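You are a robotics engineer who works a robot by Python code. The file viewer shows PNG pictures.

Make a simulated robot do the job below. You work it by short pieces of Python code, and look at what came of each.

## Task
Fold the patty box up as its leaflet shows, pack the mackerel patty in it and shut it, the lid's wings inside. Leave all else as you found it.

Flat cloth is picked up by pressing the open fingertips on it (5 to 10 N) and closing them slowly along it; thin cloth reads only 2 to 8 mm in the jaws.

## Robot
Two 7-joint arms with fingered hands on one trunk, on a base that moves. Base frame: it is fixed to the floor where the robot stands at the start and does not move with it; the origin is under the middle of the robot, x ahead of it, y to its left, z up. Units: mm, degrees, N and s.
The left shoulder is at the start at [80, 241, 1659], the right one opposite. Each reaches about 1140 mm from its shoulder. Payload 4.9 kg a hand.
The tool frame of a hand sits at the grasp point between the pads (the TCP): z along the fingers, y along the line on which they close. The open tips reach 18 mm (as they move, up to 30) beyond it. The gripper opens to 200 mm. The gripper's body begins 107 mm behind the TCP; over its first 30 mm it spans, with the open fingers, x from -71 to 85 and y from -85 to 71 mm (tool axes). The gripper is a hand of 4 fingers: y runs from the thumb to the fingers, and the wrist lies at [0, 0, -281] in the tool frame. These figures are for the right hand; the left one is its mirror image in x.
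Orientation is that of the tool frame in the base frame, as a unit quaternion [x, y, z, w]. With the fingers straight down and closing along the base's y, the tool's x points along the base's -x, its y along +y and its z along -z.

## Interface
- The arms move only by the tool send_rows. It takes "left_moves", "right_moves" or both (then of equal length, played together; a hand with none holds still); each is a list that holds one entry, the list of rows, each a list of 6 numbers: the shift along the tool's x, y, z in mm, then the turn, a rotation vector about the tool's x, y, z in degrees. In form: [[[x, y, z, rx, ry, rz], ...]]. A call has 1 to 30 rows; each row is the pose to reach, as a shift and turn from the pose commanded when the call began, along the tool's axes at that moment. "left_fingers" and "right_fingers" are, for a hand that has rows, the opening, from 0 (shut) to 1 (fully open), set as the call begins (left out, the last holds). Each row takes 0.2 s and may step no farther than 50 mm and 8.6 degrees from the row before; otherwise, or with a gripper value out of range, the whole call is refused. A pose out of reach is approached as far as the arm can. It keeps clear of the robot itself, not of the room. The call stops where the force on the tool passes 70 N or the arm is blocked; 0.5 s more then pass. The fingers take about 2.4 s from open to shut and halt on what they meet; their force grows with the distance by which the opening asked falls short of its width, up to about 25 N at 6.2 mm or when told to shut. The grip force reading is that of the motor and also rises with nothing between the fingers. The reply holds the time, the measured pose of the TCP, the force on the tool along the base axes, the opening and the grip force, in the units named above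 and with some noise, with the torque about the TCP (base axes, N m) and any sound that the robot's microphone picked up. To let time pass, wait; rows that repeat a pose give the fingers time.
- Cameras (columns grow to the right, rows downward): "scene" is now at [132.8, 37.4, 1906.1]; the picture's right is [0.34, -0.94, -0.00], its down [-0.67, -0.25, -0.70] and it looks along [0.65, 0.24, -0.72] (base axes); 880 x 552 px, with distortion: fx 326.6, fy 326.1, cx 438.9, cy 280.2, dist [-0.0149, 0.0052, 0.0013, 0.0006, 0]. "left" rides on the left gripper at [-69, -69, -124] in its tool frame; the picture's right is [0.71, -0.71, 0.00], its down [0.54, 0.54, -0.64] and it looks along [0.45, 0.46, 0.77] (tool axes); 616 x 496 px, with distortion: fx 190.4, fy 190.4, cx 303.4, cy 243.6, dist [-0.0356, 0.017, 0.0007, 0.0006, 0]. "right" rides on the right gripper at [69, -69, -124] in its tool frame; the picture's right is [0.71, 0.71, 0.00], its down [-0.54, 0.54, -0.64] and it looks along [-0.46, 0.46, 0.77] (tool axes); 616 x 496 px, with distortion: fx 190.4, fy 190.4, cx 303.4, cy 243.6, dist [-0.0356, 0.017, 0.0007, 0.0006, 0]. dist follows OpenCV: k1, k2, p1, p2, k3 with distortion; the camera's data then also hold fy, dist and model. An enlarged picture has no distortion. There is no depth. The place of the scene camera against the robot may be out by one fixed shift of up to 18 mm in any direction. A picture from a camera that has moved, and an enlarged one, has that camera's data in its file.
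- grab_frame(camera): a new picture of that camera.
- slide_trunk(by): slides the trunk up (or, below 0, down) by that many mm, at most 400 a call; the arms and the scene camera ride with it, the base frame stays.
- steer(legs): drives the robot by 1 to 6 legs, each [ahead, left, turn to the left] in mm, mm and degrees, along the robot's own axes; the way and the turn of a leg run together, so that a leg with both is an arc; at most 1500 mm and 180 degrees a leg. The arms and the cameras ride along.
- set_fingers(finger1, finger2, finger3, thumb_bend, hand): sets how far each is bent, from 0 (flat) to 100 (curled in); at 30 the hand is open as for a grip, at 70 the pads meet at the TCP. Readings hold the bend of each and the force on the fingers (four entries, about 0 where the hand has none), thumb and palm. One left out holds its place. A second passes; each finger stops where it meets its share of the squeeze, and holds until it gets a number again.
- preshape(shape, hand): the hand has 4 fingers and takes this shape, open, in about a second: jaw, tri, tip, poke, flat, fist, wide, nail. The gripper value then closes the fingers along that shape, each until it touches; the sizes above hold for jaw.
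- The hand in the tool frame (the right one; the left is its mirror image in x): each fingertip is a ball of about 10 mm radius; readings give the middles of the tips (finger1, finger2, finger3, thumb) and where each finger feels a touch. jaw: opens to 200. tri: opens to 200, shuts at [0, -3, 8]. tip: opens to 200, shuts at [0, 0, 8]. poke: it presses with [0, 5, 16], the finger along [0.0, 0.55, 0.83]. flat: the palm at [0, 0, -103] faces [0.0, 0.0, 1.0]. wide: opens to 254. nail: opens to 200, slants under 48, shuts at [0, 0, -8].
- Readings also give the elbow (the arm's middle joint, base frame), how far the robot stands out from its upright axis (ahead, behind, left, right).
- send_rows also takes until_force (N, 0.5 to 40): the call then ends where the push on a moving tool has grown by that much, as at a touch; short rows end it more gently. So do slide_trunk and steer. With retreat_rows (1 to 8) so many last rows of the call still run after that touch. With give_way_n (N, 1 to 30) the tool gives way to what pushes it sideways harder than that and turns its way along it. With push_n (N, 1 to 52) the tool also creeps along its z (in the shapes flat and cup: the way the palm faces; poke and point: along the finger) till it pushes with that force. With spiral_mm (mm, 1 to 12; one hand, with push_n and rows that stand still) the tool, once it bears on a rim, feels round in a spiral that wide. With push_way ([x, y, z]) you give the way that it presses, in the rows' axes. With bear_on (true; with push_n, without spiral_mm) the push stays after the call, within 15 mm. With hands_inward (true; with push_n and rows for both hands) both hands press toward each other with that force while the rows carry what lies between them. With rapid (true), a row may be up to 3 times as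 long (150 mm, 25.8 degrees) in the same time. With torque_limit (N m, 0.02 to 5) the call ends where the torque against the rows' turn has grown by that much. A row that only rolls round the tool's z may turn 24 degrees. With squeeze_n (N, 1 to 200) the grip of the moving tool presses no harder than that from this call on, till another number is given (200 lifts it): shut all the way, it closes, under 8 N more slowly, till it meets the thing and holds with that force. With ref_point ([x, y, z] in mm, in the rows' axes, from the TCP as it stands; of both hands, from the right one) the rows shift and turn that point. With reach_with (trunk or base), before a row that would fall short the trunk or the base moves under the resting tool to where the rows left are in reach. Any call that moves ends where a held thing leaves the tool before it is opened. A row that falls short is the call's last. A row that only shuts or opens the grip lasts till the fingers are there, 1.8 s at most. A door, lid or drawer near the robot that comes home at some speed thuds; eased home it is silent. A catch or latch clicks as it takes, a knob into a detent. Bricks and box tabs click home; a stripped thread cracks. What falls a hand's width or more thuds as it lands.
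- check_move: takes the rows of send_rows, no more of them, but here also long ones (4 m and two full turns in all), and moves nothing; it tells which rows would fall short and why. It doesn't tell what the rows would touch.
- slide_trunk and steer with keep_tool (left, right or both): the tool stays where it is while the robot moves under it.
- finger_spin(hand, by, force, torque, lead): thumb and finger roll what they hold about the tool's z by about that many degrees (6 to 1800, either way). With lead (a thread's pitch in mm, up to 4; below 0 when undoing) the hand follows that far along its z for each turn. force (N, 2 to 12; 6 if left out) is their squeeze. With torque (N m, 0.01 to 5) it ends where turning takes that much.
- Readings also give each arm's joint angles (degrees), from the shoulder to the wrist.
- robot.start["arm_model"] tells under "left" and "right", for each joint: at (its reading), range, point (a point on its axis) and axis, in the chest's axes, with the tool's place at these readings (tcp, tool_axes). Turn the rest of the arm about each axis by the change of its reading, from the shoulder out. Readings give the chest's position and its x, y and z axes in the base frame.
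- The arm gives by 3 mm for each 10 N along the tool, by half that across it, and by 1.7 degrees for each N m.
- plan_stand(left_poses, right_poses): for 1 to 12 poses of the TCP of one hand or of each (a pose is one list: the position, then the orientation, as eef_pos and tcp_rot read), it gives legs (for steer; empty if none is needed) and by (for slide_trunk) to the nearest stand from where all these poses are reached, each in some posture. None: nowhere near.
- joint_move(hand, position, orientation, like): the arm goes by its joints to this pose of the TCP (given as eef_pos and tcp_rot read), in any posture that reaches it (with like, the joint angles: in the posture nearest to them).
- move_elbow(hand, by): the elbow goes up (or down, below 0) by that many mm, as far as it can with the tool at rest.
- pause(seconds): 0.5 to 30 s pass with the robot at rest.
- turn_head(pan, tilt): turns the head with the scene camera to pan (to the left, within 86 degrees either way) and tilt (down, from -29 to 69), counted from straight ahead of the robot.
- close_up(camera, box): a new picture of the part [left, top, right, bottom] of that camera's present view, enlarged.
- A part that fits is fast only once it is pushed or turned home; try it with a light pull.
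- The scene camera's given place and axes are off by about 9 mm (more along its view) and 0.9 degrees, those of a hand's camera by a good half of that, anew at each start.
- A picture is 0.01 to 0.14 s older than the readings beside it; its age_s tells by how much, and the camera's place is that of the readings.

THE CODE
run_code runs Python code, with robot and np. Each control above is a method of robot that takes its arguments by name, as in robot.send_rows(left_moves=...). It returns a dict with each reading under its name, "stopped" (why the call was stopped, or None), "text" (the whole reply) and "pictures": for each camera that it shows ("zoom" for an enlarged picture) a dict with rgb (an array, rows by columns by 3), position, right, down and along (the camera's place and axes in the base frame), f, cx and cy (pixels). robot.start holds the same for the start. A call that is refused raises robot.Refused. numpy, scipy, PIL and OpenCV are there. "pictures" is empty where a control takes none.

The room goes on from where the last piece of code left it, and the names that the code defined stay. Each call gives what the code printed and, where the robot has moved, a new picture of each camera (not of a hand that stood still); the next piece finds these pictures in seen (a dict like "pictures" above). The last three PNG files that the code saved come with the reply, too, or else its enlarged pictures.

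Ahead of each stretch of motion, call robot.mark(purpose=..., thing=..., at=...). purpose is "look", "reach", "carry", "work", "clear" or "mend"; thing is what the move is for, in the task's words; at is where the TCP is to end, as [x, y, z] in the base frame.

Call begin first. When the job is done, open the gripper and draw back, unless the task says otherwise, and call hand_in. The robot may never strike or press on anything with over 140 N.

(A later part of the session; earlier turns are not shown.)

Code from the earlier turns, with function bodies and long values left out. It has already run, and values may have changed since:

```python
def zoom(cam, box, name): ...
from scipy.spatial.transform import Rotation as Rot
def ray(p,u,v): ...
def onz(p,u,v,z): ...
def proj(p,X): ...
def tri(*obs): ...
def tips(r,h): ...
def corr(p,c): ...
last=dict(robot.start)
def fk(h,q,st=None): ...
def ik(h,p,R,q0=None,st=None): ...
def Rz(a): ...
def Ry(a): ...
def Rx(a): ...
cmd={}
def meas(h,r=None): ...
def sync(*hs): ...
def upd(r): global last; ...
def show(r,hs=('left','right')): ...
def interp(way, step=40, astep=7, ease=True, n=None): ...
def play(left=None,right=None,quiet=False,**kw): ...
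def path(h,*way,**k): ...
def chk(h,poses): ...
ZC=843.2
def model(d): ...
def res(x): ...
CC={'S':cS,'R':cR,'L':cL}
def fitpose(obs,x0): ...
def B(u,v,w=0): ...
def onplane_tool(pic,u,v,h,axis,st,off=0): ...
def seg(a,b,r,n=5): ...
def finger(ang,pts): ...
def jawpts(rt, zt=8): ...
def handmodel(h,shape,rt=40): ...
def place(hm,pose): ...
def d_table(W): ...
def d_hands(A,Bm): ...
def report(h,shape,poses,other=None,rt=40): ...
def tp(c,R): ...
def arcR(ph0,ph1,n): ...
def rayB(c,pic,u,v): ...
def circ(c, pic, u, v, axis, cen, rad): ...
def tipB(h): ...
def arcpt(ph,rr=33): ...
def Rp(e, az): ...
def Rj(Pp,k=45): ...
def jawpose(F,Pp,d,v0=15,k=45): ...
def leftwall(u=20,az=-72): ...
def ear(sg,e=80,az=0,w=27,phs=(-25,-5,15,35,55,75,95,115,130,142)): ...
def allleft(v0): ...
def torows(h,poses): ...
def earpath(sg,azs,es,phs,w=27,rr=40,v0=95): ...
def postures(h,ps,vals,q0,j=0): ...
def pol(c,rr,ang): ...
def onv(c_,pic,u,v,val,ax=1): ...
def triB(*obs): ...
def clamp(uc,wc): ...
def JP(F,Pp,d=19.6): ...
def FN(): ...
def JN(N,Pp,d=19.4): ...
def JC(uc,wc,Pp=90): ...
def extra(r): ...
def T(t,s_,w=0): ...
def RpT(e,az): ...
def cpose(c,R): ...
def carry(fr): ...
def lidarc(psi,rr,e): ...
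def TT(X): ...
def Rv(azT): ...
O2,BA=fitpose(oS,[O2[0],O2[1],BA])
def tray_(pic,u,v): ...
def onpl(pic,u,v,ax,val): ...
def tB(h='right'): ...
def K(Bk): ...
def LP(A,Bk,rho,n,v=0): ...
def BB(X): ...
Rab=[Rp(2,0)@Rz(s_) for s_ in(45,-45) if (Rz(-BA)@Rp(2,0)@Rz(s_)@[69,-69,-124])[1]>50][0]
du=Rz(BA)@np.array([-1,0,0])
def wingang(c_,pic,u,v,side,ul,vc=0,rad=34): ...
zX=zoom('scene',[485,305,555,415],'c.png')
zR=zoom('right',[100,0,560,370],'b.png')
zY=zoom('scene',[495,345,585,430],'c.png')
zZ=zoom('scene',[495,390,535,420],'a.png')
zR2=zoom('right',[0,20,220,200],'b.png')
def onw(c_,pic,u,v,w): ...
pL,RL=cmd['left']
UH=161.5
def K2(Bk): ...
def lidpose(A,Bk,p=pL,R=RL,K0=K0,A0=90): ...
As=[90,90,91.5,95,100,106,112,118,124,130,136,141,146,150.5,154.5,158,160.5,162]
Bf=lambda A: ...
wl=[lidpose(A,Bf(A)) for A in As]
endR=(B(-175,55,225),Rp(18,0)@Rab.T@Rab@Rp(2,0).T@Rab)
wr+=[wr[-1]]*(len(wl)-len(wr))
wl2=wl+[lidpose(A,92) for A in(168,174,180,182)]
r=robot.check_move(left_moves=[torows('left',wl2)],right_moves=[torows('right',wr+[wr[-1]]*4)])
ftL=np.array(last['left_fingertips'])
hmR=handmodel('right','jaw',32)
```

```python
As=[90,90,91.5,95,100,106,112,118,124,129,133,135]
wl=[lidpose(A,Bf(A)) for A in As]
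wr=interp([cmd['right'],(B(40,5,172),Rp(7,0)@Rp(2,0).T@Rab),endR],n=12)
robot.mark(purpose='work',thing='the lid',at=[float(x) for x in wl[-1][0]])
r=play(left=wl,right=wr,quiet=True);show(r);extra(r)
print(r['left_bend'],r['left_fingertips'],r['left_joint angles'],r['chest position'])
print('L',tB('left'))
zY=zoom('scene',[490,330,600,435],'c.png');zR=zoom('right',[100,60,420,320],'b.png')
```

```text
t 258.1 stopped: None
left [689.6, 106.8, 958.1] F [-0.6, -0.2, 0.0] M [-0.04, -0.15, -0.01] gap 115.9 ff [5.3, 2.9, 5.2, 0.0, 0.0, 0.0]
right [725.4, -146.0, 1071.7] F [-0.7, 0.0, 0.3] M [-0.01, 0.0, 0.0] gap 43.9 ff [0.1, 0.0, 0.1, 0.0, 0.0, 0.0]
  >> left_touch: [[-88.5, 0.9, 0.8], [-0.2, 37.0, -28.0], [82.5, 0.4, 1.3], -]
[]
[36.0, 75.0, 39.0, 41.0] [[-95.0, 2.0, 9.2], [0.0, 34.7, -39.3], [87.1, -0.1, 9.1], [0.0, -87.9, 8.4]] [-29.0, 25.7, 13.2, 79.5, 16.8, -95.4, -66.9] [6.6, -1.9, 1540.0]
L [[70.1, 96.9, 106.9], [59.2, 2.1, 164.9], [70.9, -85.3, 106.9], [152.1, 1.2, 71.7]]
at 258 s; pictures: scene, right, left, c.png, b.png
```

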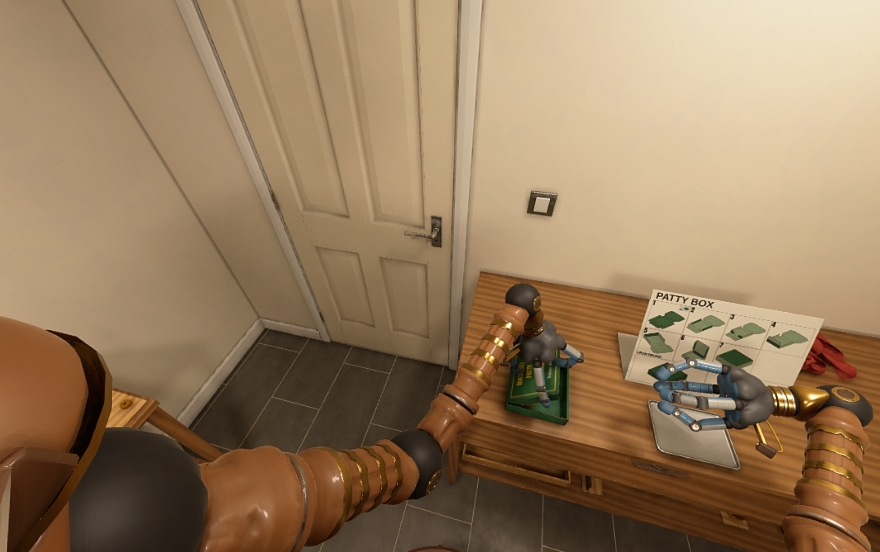

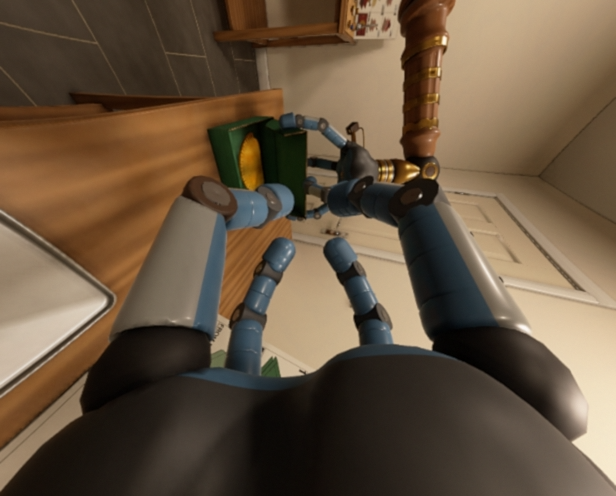

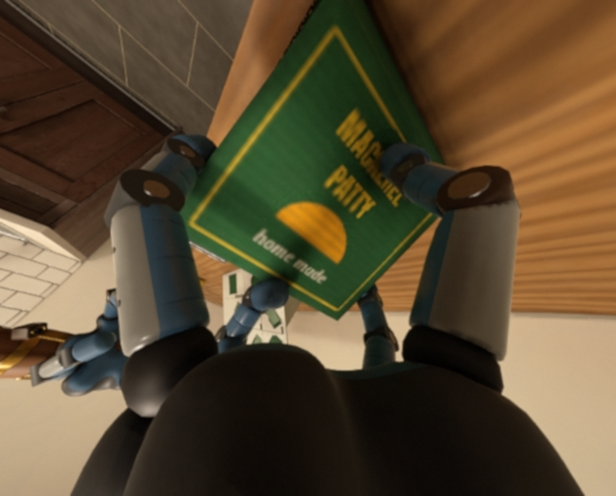

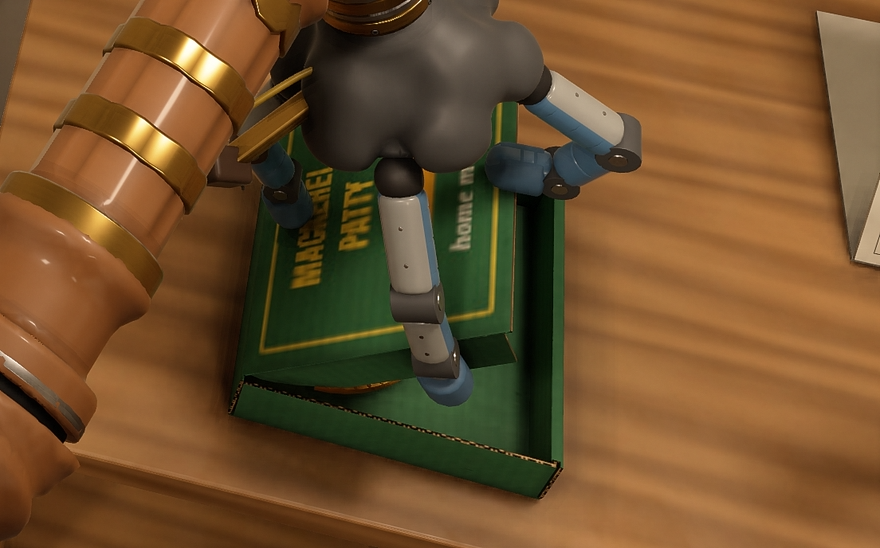

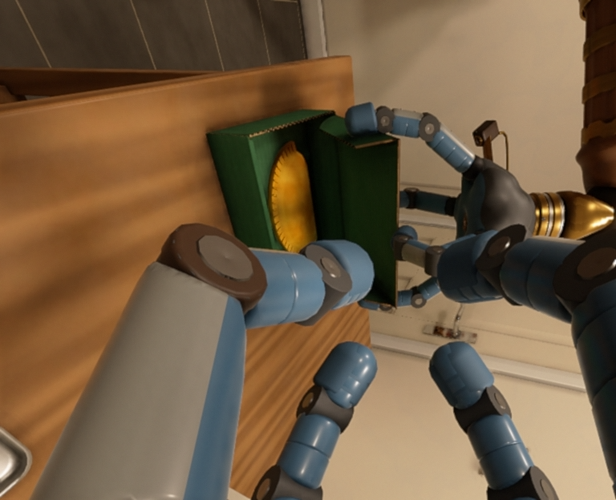

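```python
a_=onw('S',zY,245,378,41);b_=onw('S',zY,562,465,43);c_=onw('S',zY,231,413,-1);print(a_,b_,c_,onw('S',zY,541,498,-1.8))
zZ=zoom('scene',[498,388,528,412],'a.png')
r=upd(robot.slide_trunk(by=-60,keep_tool='both'));show(r);extra(r);print(r['left_joint angles'],r['chest position']);print('L',tB('left'))
zY=zoom('scene',[490,330,610,445],'c.png')
```

```text
[166.2  90.8  41. ] [ 0.  92.7 43. ] [167.8  92.2  -1. ] [-0.9 91.8 -1.8]
t 259.7 stopped: None
left [689.0, 108.3, 957.8] F [0.4, -0.6, -0.6] M [-0.03, -0.16, 0.03] gap 115.9 ff [5.3, 2.4, 5.0, 0.1, 0.0, 0.0]
right [725.2, -146.0, 1071.7] F [0.6, 0.1, 0.4] M [0.06, 0.0, 0.01] gap 43.9 ff [0.1, 0.0, 0.0, 0.1, 0.0, 0.1]
  >> left_touch: [[-89.1, 1.5, 0.8], [0.7, 36.7, -27.6], [81.6, -0.6, 0.2], -]
[]
[-29.2, 27.4, 13.1, 85.3, 16.7, -102.4, -64.4] [6.8, -1.4, 1479.8]
L [[71.7, 96.9, 106.6], [60.8, 2.2, 164.6], [72.6, -85.2, 106.6], [153.7, 1.3, 71.4]]
at 260 s; pictures: scene, a.png, c.png
```

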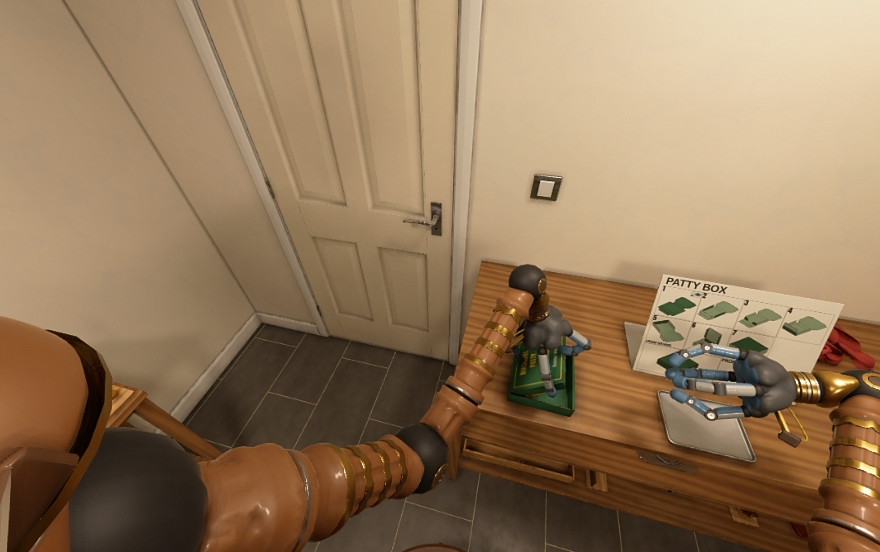

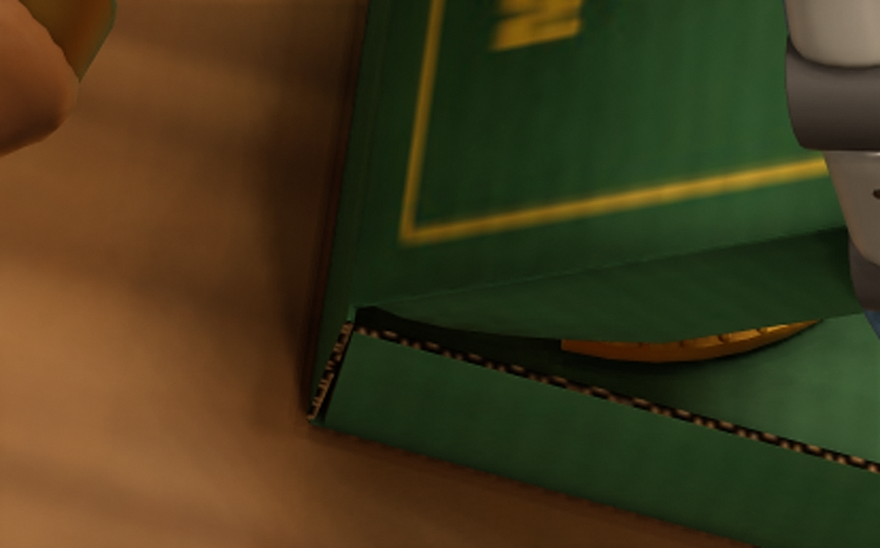

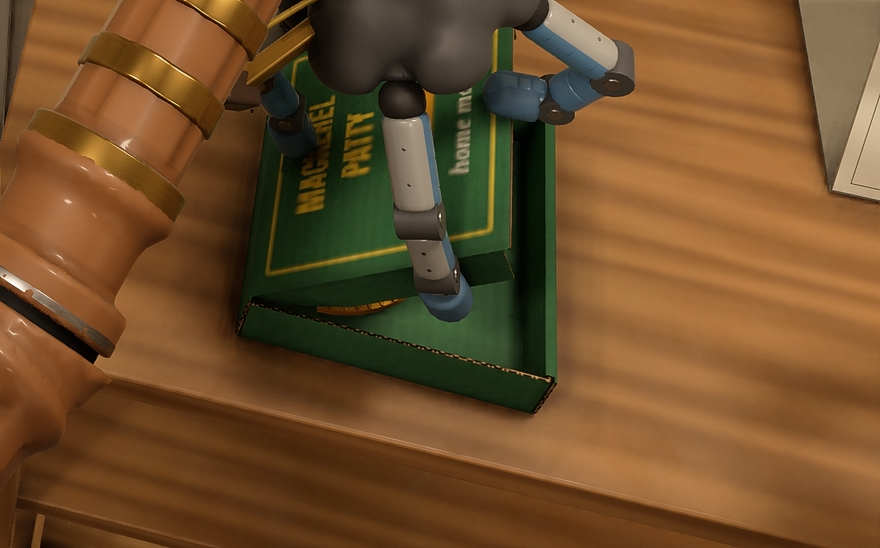

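```python
print(onw('S',zY,250,298,45),onw('S',zY,248,304,41),onw('S',zY,556,380,43))
sync('left');pL,RL=cmd['left']
KC=np.array([166.5,0,44.3])
def rotK(d,p,R,Kc):
    Q=Rot.from_rotvec([0,-np.radians(d),0]).as_matrix();pb=Rz(-BA)@(p-O2)
    return (O2+Rz(BA)@(Kc+Q@(pb-Kc)),Rz(BA)@Q@Rz(-BA)@R)
wl=[rotK(d,pL,RL,KC) for d in(2.5,5,7.5,10,12.5,15,17.5,20,22,24,26,27.5)]
ftL=np.array(last['left_fingertips']);print([BB(wl[-1][0]+wl[-1][1]@x).tolist() for x in ftL])
chk('left',wl+[rotK(d,pL,RL,KC) for d in(34,40,46,48)])
robot.mark(purpose='work',thing='the lid',at=[float(x) for x in wl[-1][0]])
r=play(left=wl,until_force=5,quiet=True);show(r,('left',));extra(r)
print(r['left_bend'],r['left_fingertips'],r['left_joint angles'])
print('L',tB('left'))
zY=zoom('scene',[495,335,600,430],'c.png');zR=zoom('right',[180,80,360,240],'b.png')
```

```text
[168.3  93.4  45. ] [168.6  95.2  41. ] [ 0.8 93.2 43. ]
[[53.6, 96.9, 55.8], [17.2, 2.2, 102.2], [54.4, -85.2, 56.2], [142.6, 1.3, 62.4]]
every row is in reach
left fingertips at the last pose, as now bent (base frame): [[608.0, 56.0, 859.0], [715.0, 42.0, 889.0], [778.0, 121.0, 859.0], [669.0, 166.0, 897.0]]
t 262.5 stopped: None
left [698.0, 85.4, 907.2] F [0.6, -0.1, 1.0] M [-0.03, -0.11, -0.02] gap 116.3 ff [5.1, 1.9, 4.8, 0.0, 0.0, 0.0]
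  >> left_touch: [[-89.0, 1.9, -0.4], [-0.5, 37.4, -27.9], [82.6, -1.4, -0.1], -]
[]
[36.0, 75.0, 39.0, 41.0] [[-95.7, 2.6, 8.9], [0.0, 34.7, -39.3], [87.1, -0.1, 9.1], [0.0, -87.9, 8.4]] [-32.4, 36.7, 1.7, 65.2, -4.2, -103.6, -56.1]
L [[50.3, 97.2, 54.8], [15.0, 1.6, 101.0], [52.5, -85.6, 55.0], [140.3, 1.3, 61.1]]
at 263 s; pictures: scene, left, c.png, b.png
```

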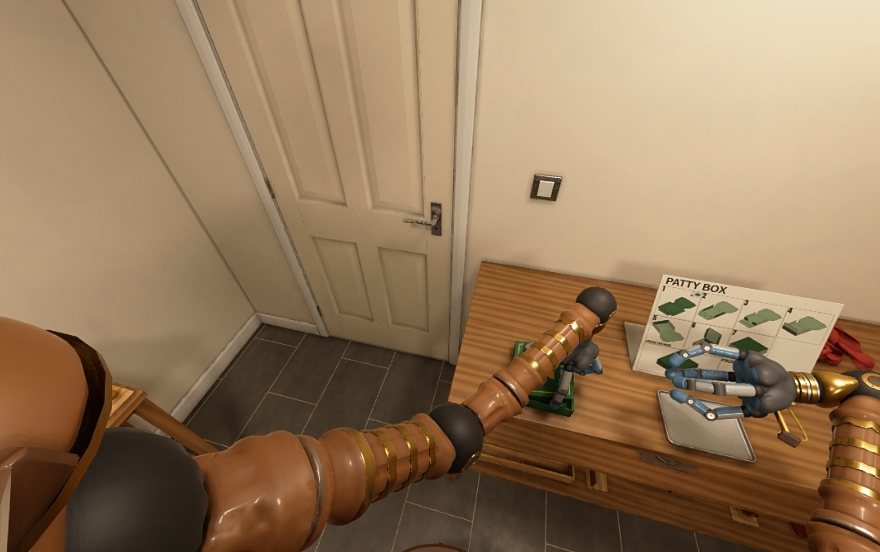

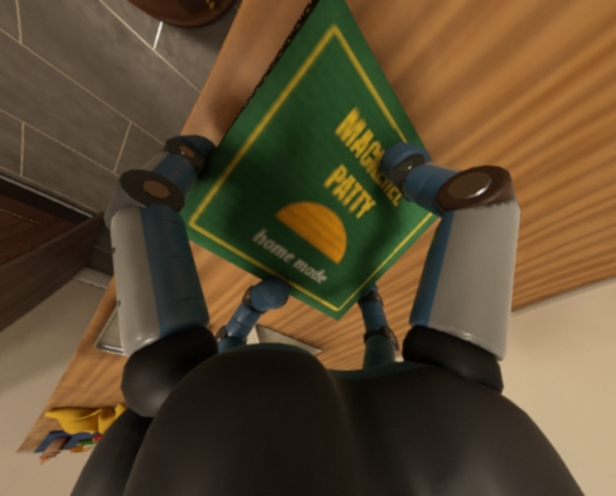

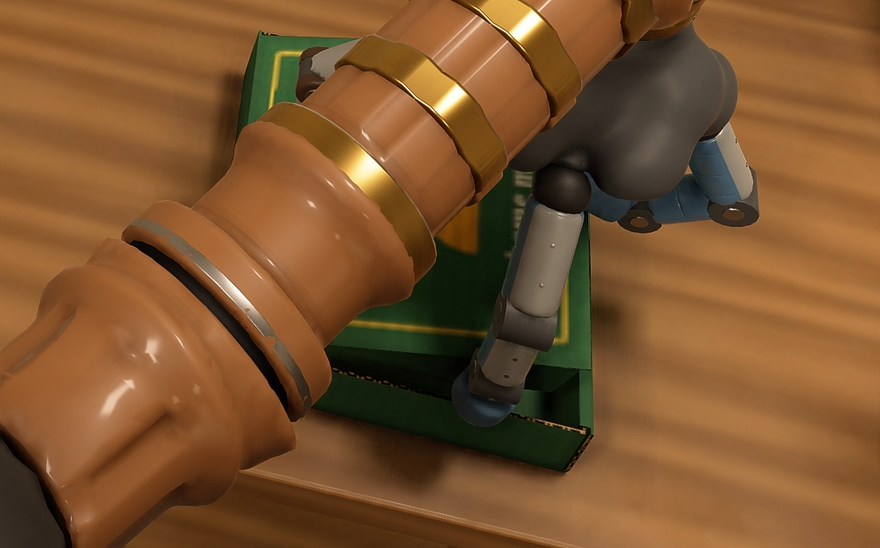

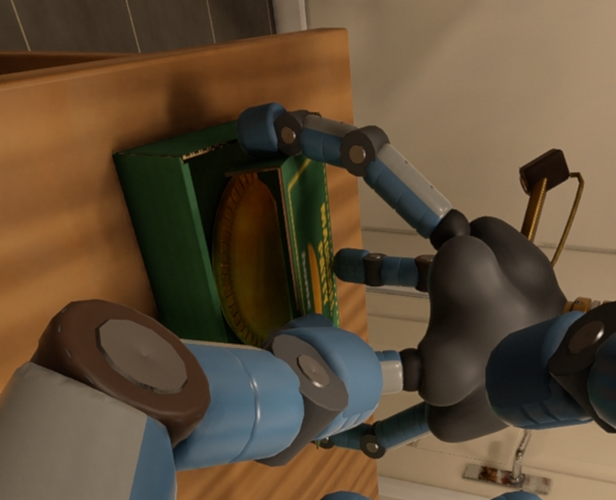

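```python
r=upd(robot.set_fingers(hand='left',finger1=30,finger3=30));show(r,('left',));extra(r)
print(r['left_bend'],r['left_fingertips']);print('L',tB('left'))
zY=zoom('scene',[495,335,600,430],'c.png');zR=zoom('right',[180,80,360,240],'b.png');zL=zoom('left',[120,0,480,340],'a.png')
```

```text
t 263.6 stopped: None
left [697.9, 85.3, 907.6] F [0.0, 0.0, 1.4] M [0.03, 0.03, 0.03] gap 119.2 ff [3.1, 0.1, 2.4, 0.0, 0.0, 0.0]
  >> left_touch: [[-91.2, 3.0, 4.5], -, [85.7, 0.2, 5.1], -]
[]
[34.0, 75.0, 36.0, 41.0] [[-99.1, 3.1, 11.8], [0.0, 34.7, -39.3], [93.0, 0.3, 11.5], [0.0, -87.9, 8.4]]
L [[49.9, 100.8, 52.7], [14.8, 1.6, 101.3], [52.3, -91.4, 52.7], [140.3, 1.4, 61.8]]
at 264 s; pictures: scene, left, c.png, b.png, a.png
```

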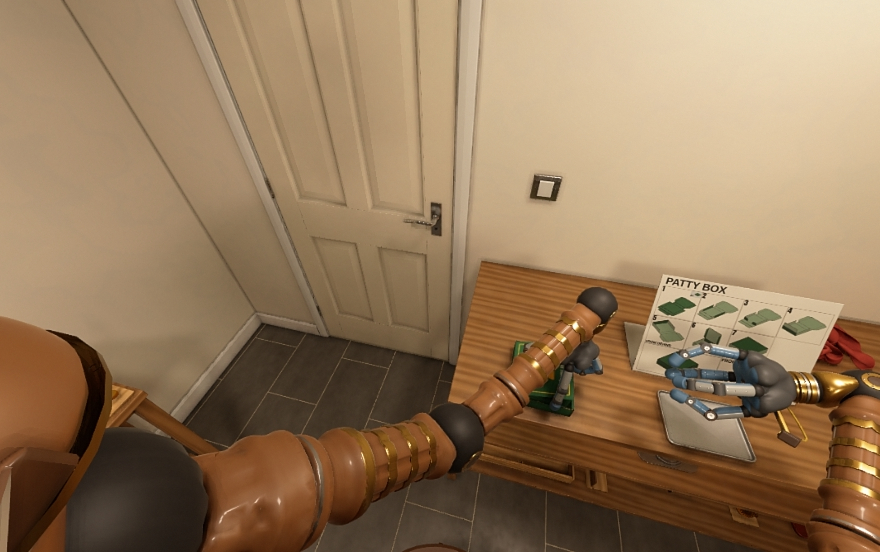

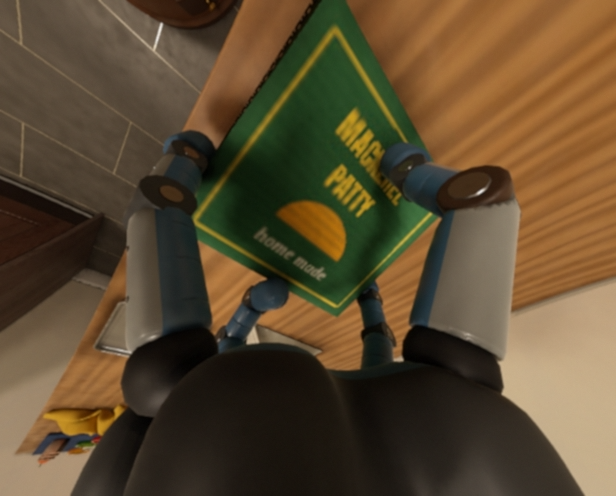

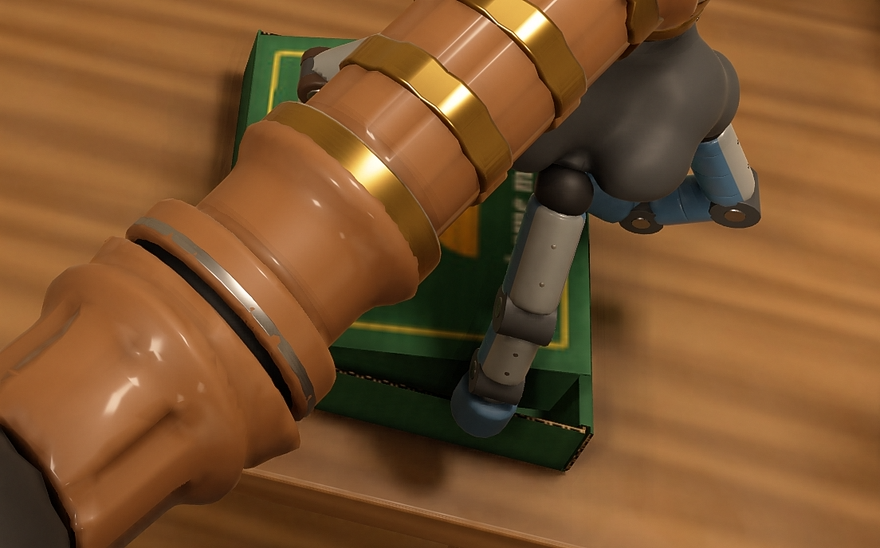

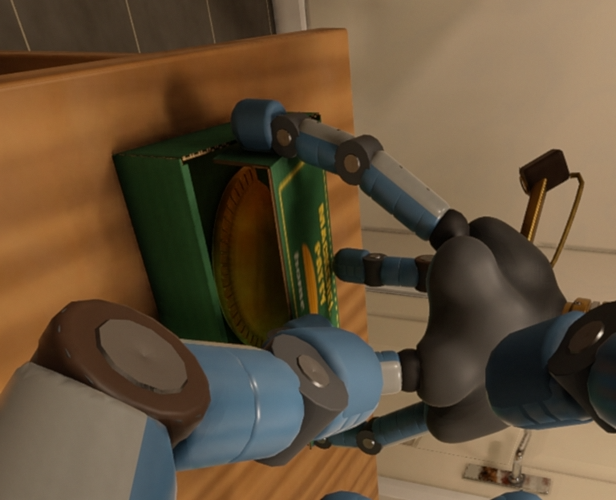

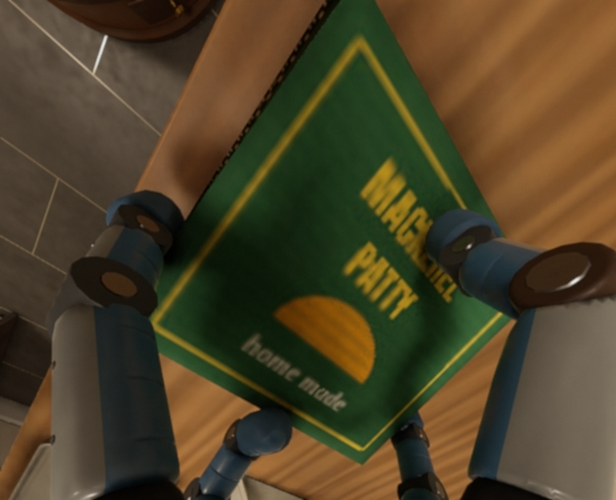

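```python
r=upd(robot.pause(seconds=1.0));show(r,('left',));extra(r)
print(r['left_bend'],r['left_fingertips']);print('L',tB('left'))
zY=zoom('scene',[495,335,600,430],'c.png');zR=zoom('right',[180,80,360,240],'b.png');zL=zoom('left',[120,0,480,340],'a.png')
```

```text
t 264.6 stopped: None
left [698.0, 85.4, 907.7] F [-0.6, -1.3, 0.7] M [0.0, 0.01, 0.02] gap 119.2 ff [3.1, 0.0, 2.5, 0.1, 0.1, 0.0]
  >> left_touch: [[-91.3, 3.2, 3.7], -, [85.7, 0.2, 6.7], -]
[]
[34.0, 75.0, 36.0, 41.0] [[-99.1, 3.1, 11.8], [0.0, 34.7, -39.3], [93.0, 0.3, 11.5], [0.0, -87.9, 8.4]]
L [[50.0, 100.6, 52.8], [14.9, 1.5, 101.4], [52.3, -91.5, 52.8], [140.3, 1.3, 61.9]]
at 265 s; pictures: scene, c.png, b.png, a.png
```

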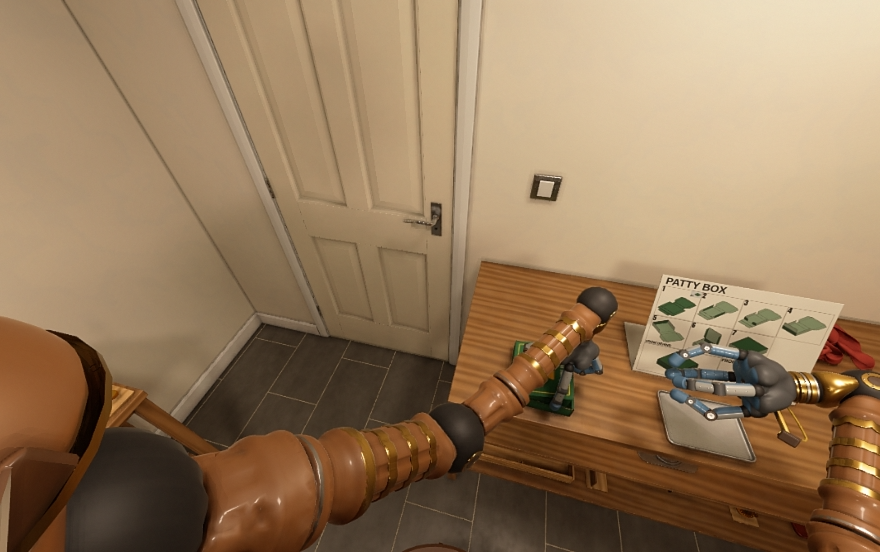

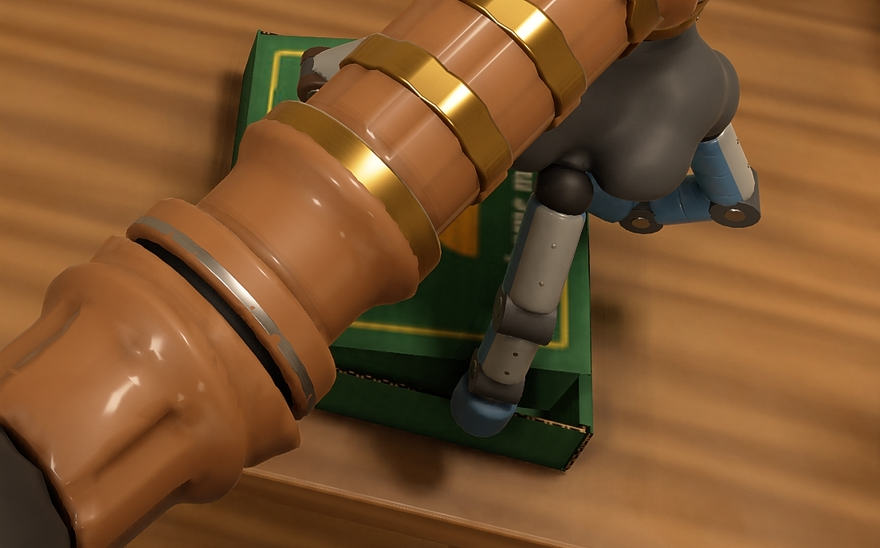

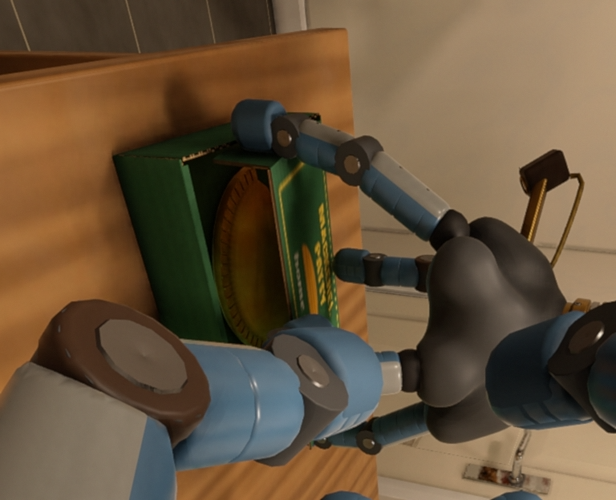

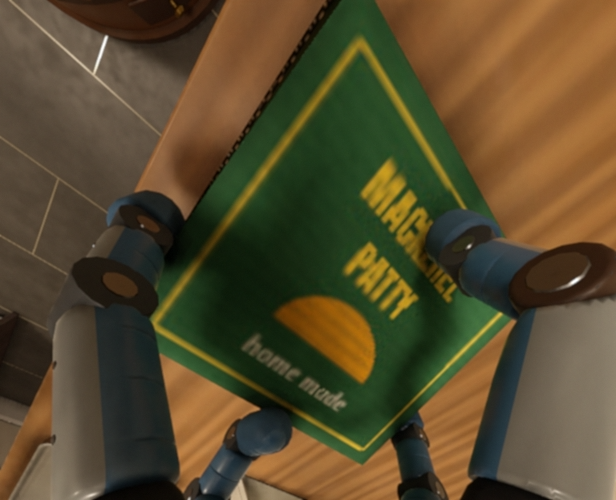

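```python
for k in range(3):
    r=upd(robot.set_fingers(hand='left',finger1=29,finger3=29))
    print(r['stopped'],r['left_bend'],r['left_fingertips'],r['left_finger forces'],r.get('left_touch') if 'left_touch' in r['text'] else None)
    ff=r['left_finger forces']
    if max(ff[0],ff[2])<0.5: break
print('L',tB('left'));show(r,('left',))
zY=zoom('scene',[495,335,600,430],'c.png');zR=zoom('right',[180,80,360,240],'b.png');zL=zoom('left',[120,0,480,340],'a.png')
```

```text
None [28.0, 75.0, 29.0, 40.0] [[-113.0, 0.1, 6.8], [0.0, 34.7, -39.3], [112.2, 0.0, 8.1], [-0.1, -86.9, 8.4]] [0.0, 0.0, 0.0, 0.1, 0.0, 0.0] None
L [[52.8, 114.4, 57.7], [14.9, 1.4, 101.1], [52.4, -110.8, 55.8], [139.4, 1.3, 61.5]]
t 265.8 stopped: None
left [698.1, 85.5, 907.4] F [-0.4, 0.1, 0.4] M [-0.03, 0.02, -0.05] gap 128.3 ff [0.0, 0.0, 0.0, 0.1, 0.0, 0.0]
at 266 s; pictures: scene, left, c.png, b.png, a.png
```

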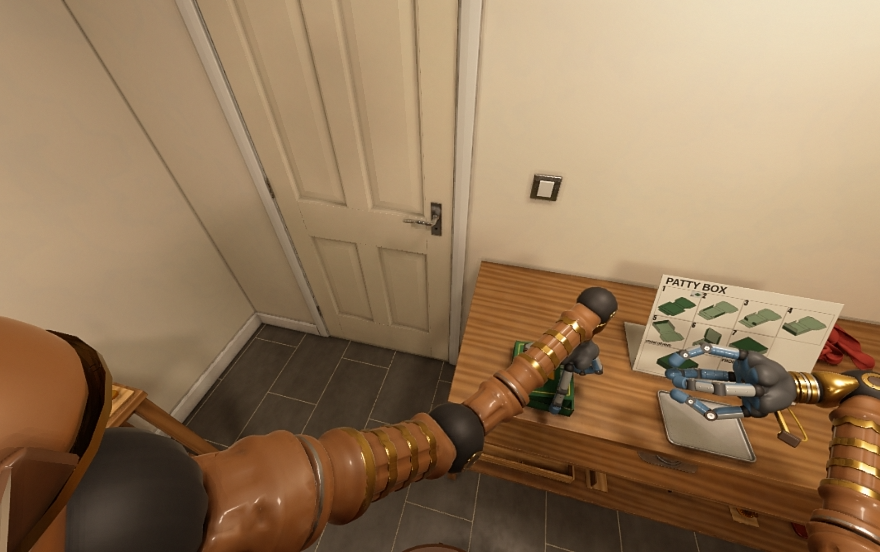

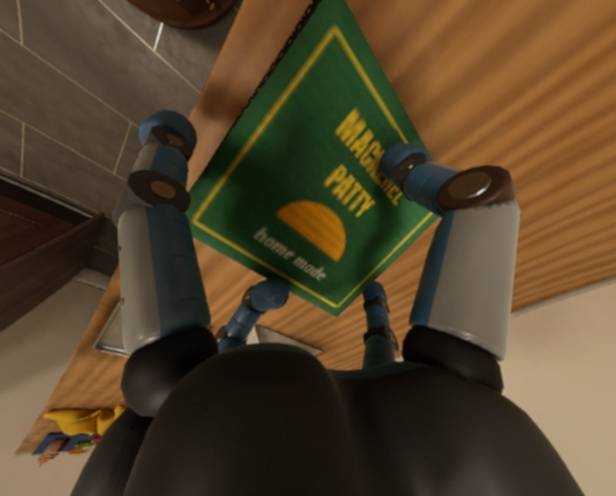

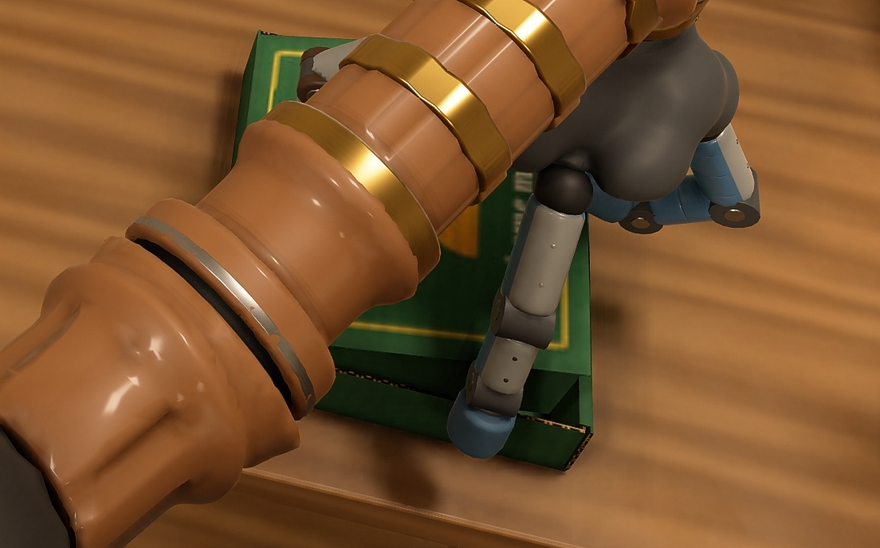

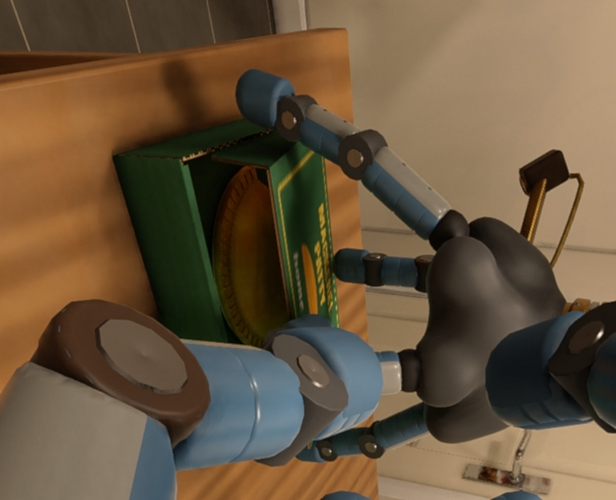

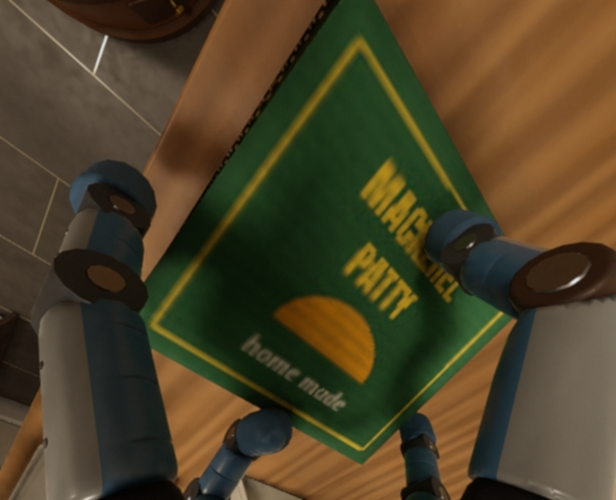

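```python
sync('left');pL,RL=cmd['left']
sh=Rz(BA)@np.array([np.cos(np.radians(17)),0,-np.sin(np.radians(17))])*7
wl=[rotK(d,pL+sh*min(1,(i+1)/1.5),RL,KC) for i,d in enumerate((0.3,1.5,3.5,5.5,7.5,9.5,11.5,13.5,15,16.2,17,17.6,18.2,18.8,19.4,20,20.6,21.2))]
ftL=np.array(last['left_fingertips']);print([BB(wl[-1][0]+wl[-1][1]@x).tolist() for x in ftL]);chk('left',wl)
robot.mark(purpose='work',thing='the lid',at=[float(x) for x in wl[11][0]])
r=play(left=wl,until_force=5,quiet=True);show(r,('left',));extra(r)
print(r['left_bend'],r['left_fingertips'],r['left_joint angles'])
print('L',tB('left'))
if 'left_touch' in r['text']:
    p_,R_=meas('left');print([BB(p_+R_@np.array(x)) if isinstance(x,list) else None for x in r['left_touch']])
zY=zoom('scene',[495,335,600,430],'c.png');zR=zoom('right',[180,80,360,240],'b.png');zL=zoom('left',[120,0,480,340],'a.png')
```

```text
[[62.6, 114.4, 16.2], [11.6, 1.4, 43.0], [62.9, -110.8, 14.3], [142.0, 1.3, 51.1]]
every row is in reach
left fingertips at the last pose, as now bent (base frame): [[588.0, 58.0, 860.0], [712.0, 49.0, 887.0], [799.0, 136.0, 859.0], [667.0, 172.0, 896.0]]
t 268.8 stopped: stopped in row 13 (left hand): the force on the tool changed by as much as was asked; the commanded pose now lies on the row's line, as far along as the tool got
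left [695.8, 91.0, 876.2] F [-0.3, -2.3, 2.1] M [-0.08, -0.01, 0.01] gap 127.8 ff [0.0, 2.1, 0.0, 0.0, 0.1, 0.0]
  >> left_touch: [-, [0.0, 46.7, -24.9], -, -]
["stopped in row 13 (left hand): the force on the tool changed by as much as was asked; the commanded pose now lies on the row's line, as far along as the tool got"]
[28.0, 75.0, 28.0, 39.0] [[-113.0, 0.1, 6.8], [0.0, 35.1, -39.8], [112.4, -0.2, 7.2], [-0.1, -86.9, 8.4]] [-34.5, 45.9, -4.0, 42.2, -12.8, -101.2, -50.3]
L [[60.9, 114.6, 26.9], [11.2, 1.7, 57.9], [60.4, -110.8, 26.0], [142.4, 1.3, 55.8]]
[None, array([ 5.6,  1.8, 39.8]), None, None]
at 269 s; pictures: scene, left, c.png, b.png, a.png
```

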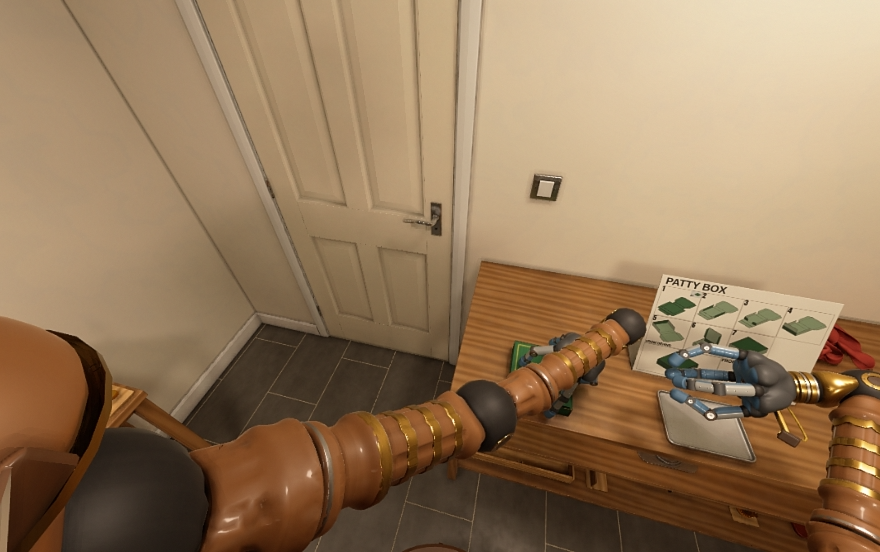

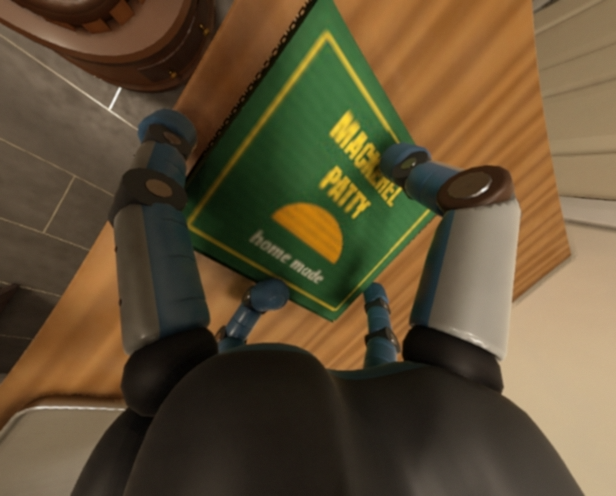

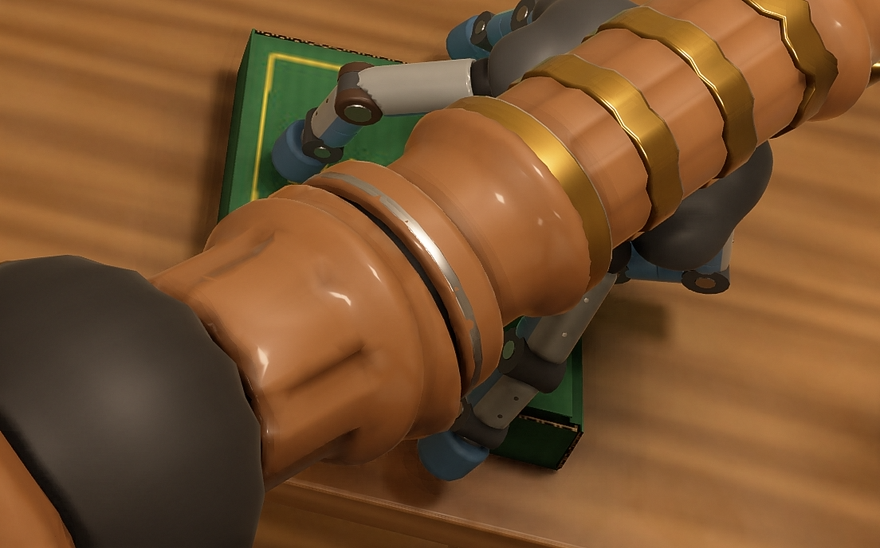

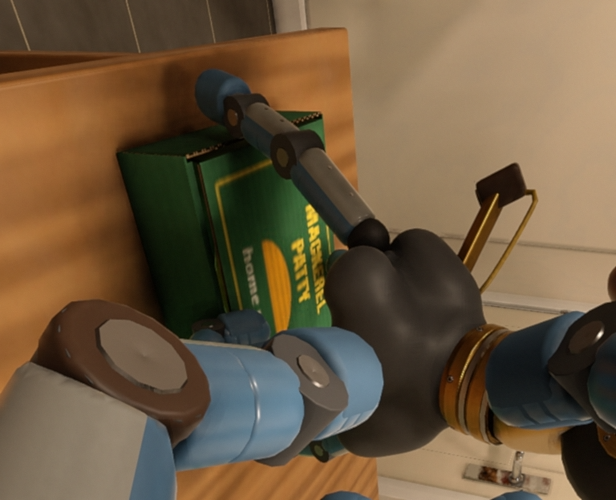

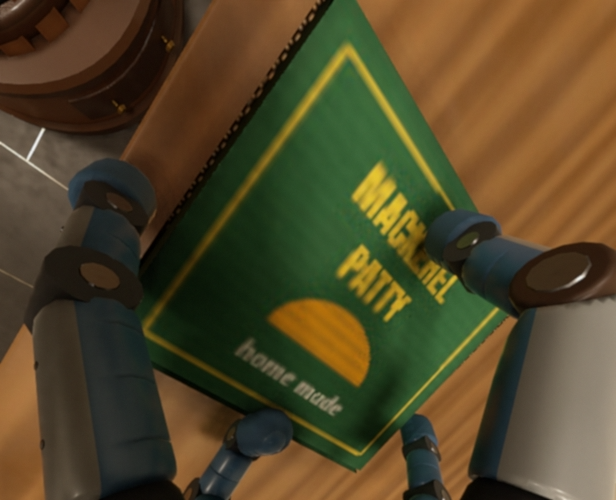

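```python
zY2=zoom('scene',[552,396,582,420],'c.png');zR2=zoom('right',[220,110,280,160],'b.png');zL2=zoom('left',[290,270,370,335],'a.png')
```

```text
at 269 s; pictures: c.png, b.png, a.png
```

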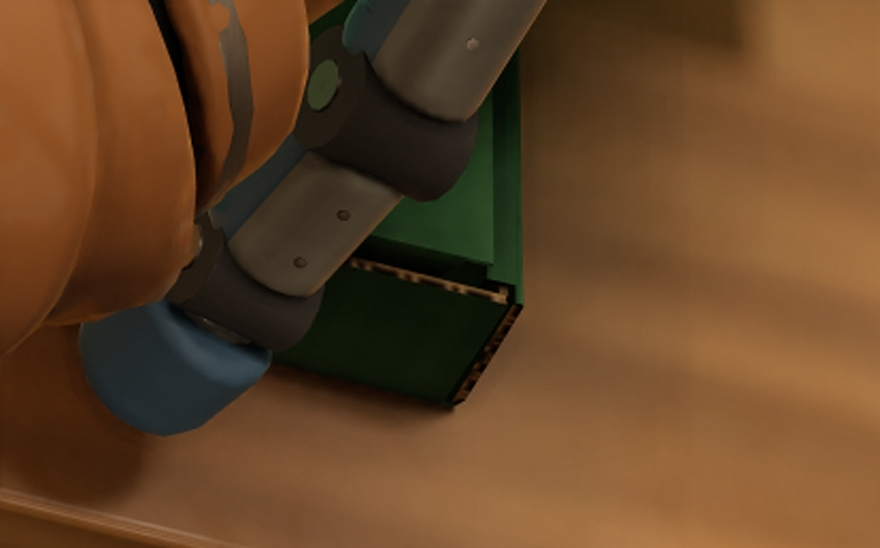

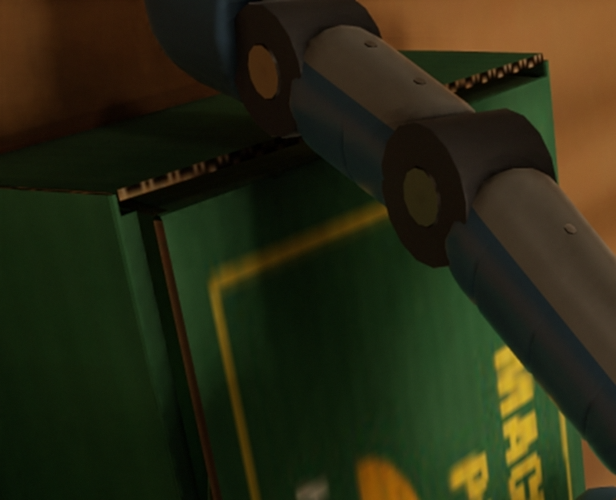

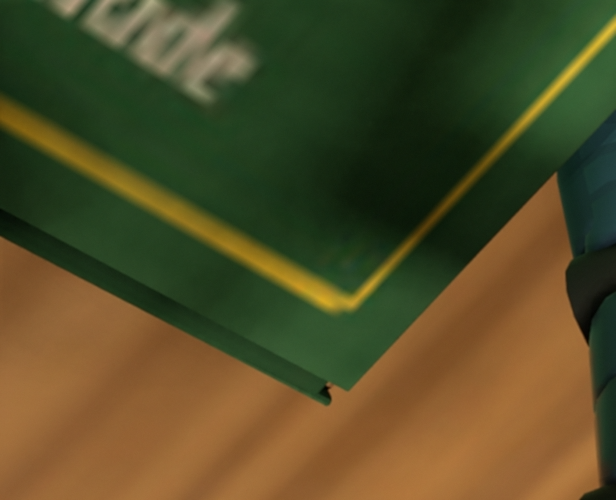

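```python
print('lid corner',triB(('S',zY2,493,264),('R',zR2,161,217)))
print('front wall top outer corner',triB(('S',zY2,523,303),('R',zR2,113,197)))
print('side wall top front',triB(('S',zY2,503,294),('R',zR2,122,194)))
print('strip inner corner',triB(('S',zY2,512,284),('R',zR2,135,211)))
print(onw('S',zY,252,32,45),onw('S',zY2,455,405,-1.8))
```

```text
lid corner (array([11.8, 92.8, 47.4]), array([1., 1.]))
front wall top outer corner (array([ 5.8, 96.3, 43.3]), array([1.1, 1.1]))
side wall top front (array([ 9. , 95.9, 43.1]), array([1.5, 1.5]))
strip inner corner (array([ 8.1, 94.2, 45.2]), array([0.9, 0.9]))
[176.  -80.3  45. ] [ 5.  93.1 -1.8]
at 269 s; pictures: none, as the robot has not moved
```

```python
sync('left');pL,RL=cmd['left']
up=np.array([0,0,1.]);endL=(B(300,70,250),Rp(62,172))
wl=interp([(pL,RL),(pL+3*du+14*up,RL),(pL+2*du+60*up,Rp(104,180)),(B(130,15,180),Rp(88,178)),endL],step=32,astep=6)
print(len(wl));chk('left',wl)
robot.mark(purpose='clear',thing='the patty box',at=[float(x) for x in endL[0]])
r=play(left=wl,quiet=True);show(r,('left',));extra(r);print(r['left_joint angles'])
zY=zoom('scene',[495,330,600,425],'c.png');zR=zoom('right',[190,90,330,210],'b.png');zL=r['pictures']['left']
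```

```text
13
every row is in reach
left fingertips at the last pose, as now bent (base frame): [[438.0, 265.0, 1090.0], [551.0, 281.0, 1148.0], [659.0, 315.0, 1090.0], [532.0, 365.0, 1049.0]]
t 273.0 stopped: None
left [547.2, 293.7, 1099.6] F [0.3, 0.7, -0.3] M [-0.03, 0.03, 0.04] gap 127.8 ff [0.1, 0.0, 0.0, 0.1, 0.0, 0.0]
[]
[-53.4, 73.8, 95.0, 112.5, -59.8, -115.8, -150.3]
Traceback (most recent call last):
  File "code144", line 7, in <module>
    zY=zoom('scene',[495,330,600,425],'c.png');zR=zoom('right',[190,90,330,210],'b.png');zL=r['pictures']['left']
                                                                                            ~~~~~~~~~~~~~^^^^^^^^
KeyError: 'left'
at 273 s; pictures: scene, left, c.png, b.png
```

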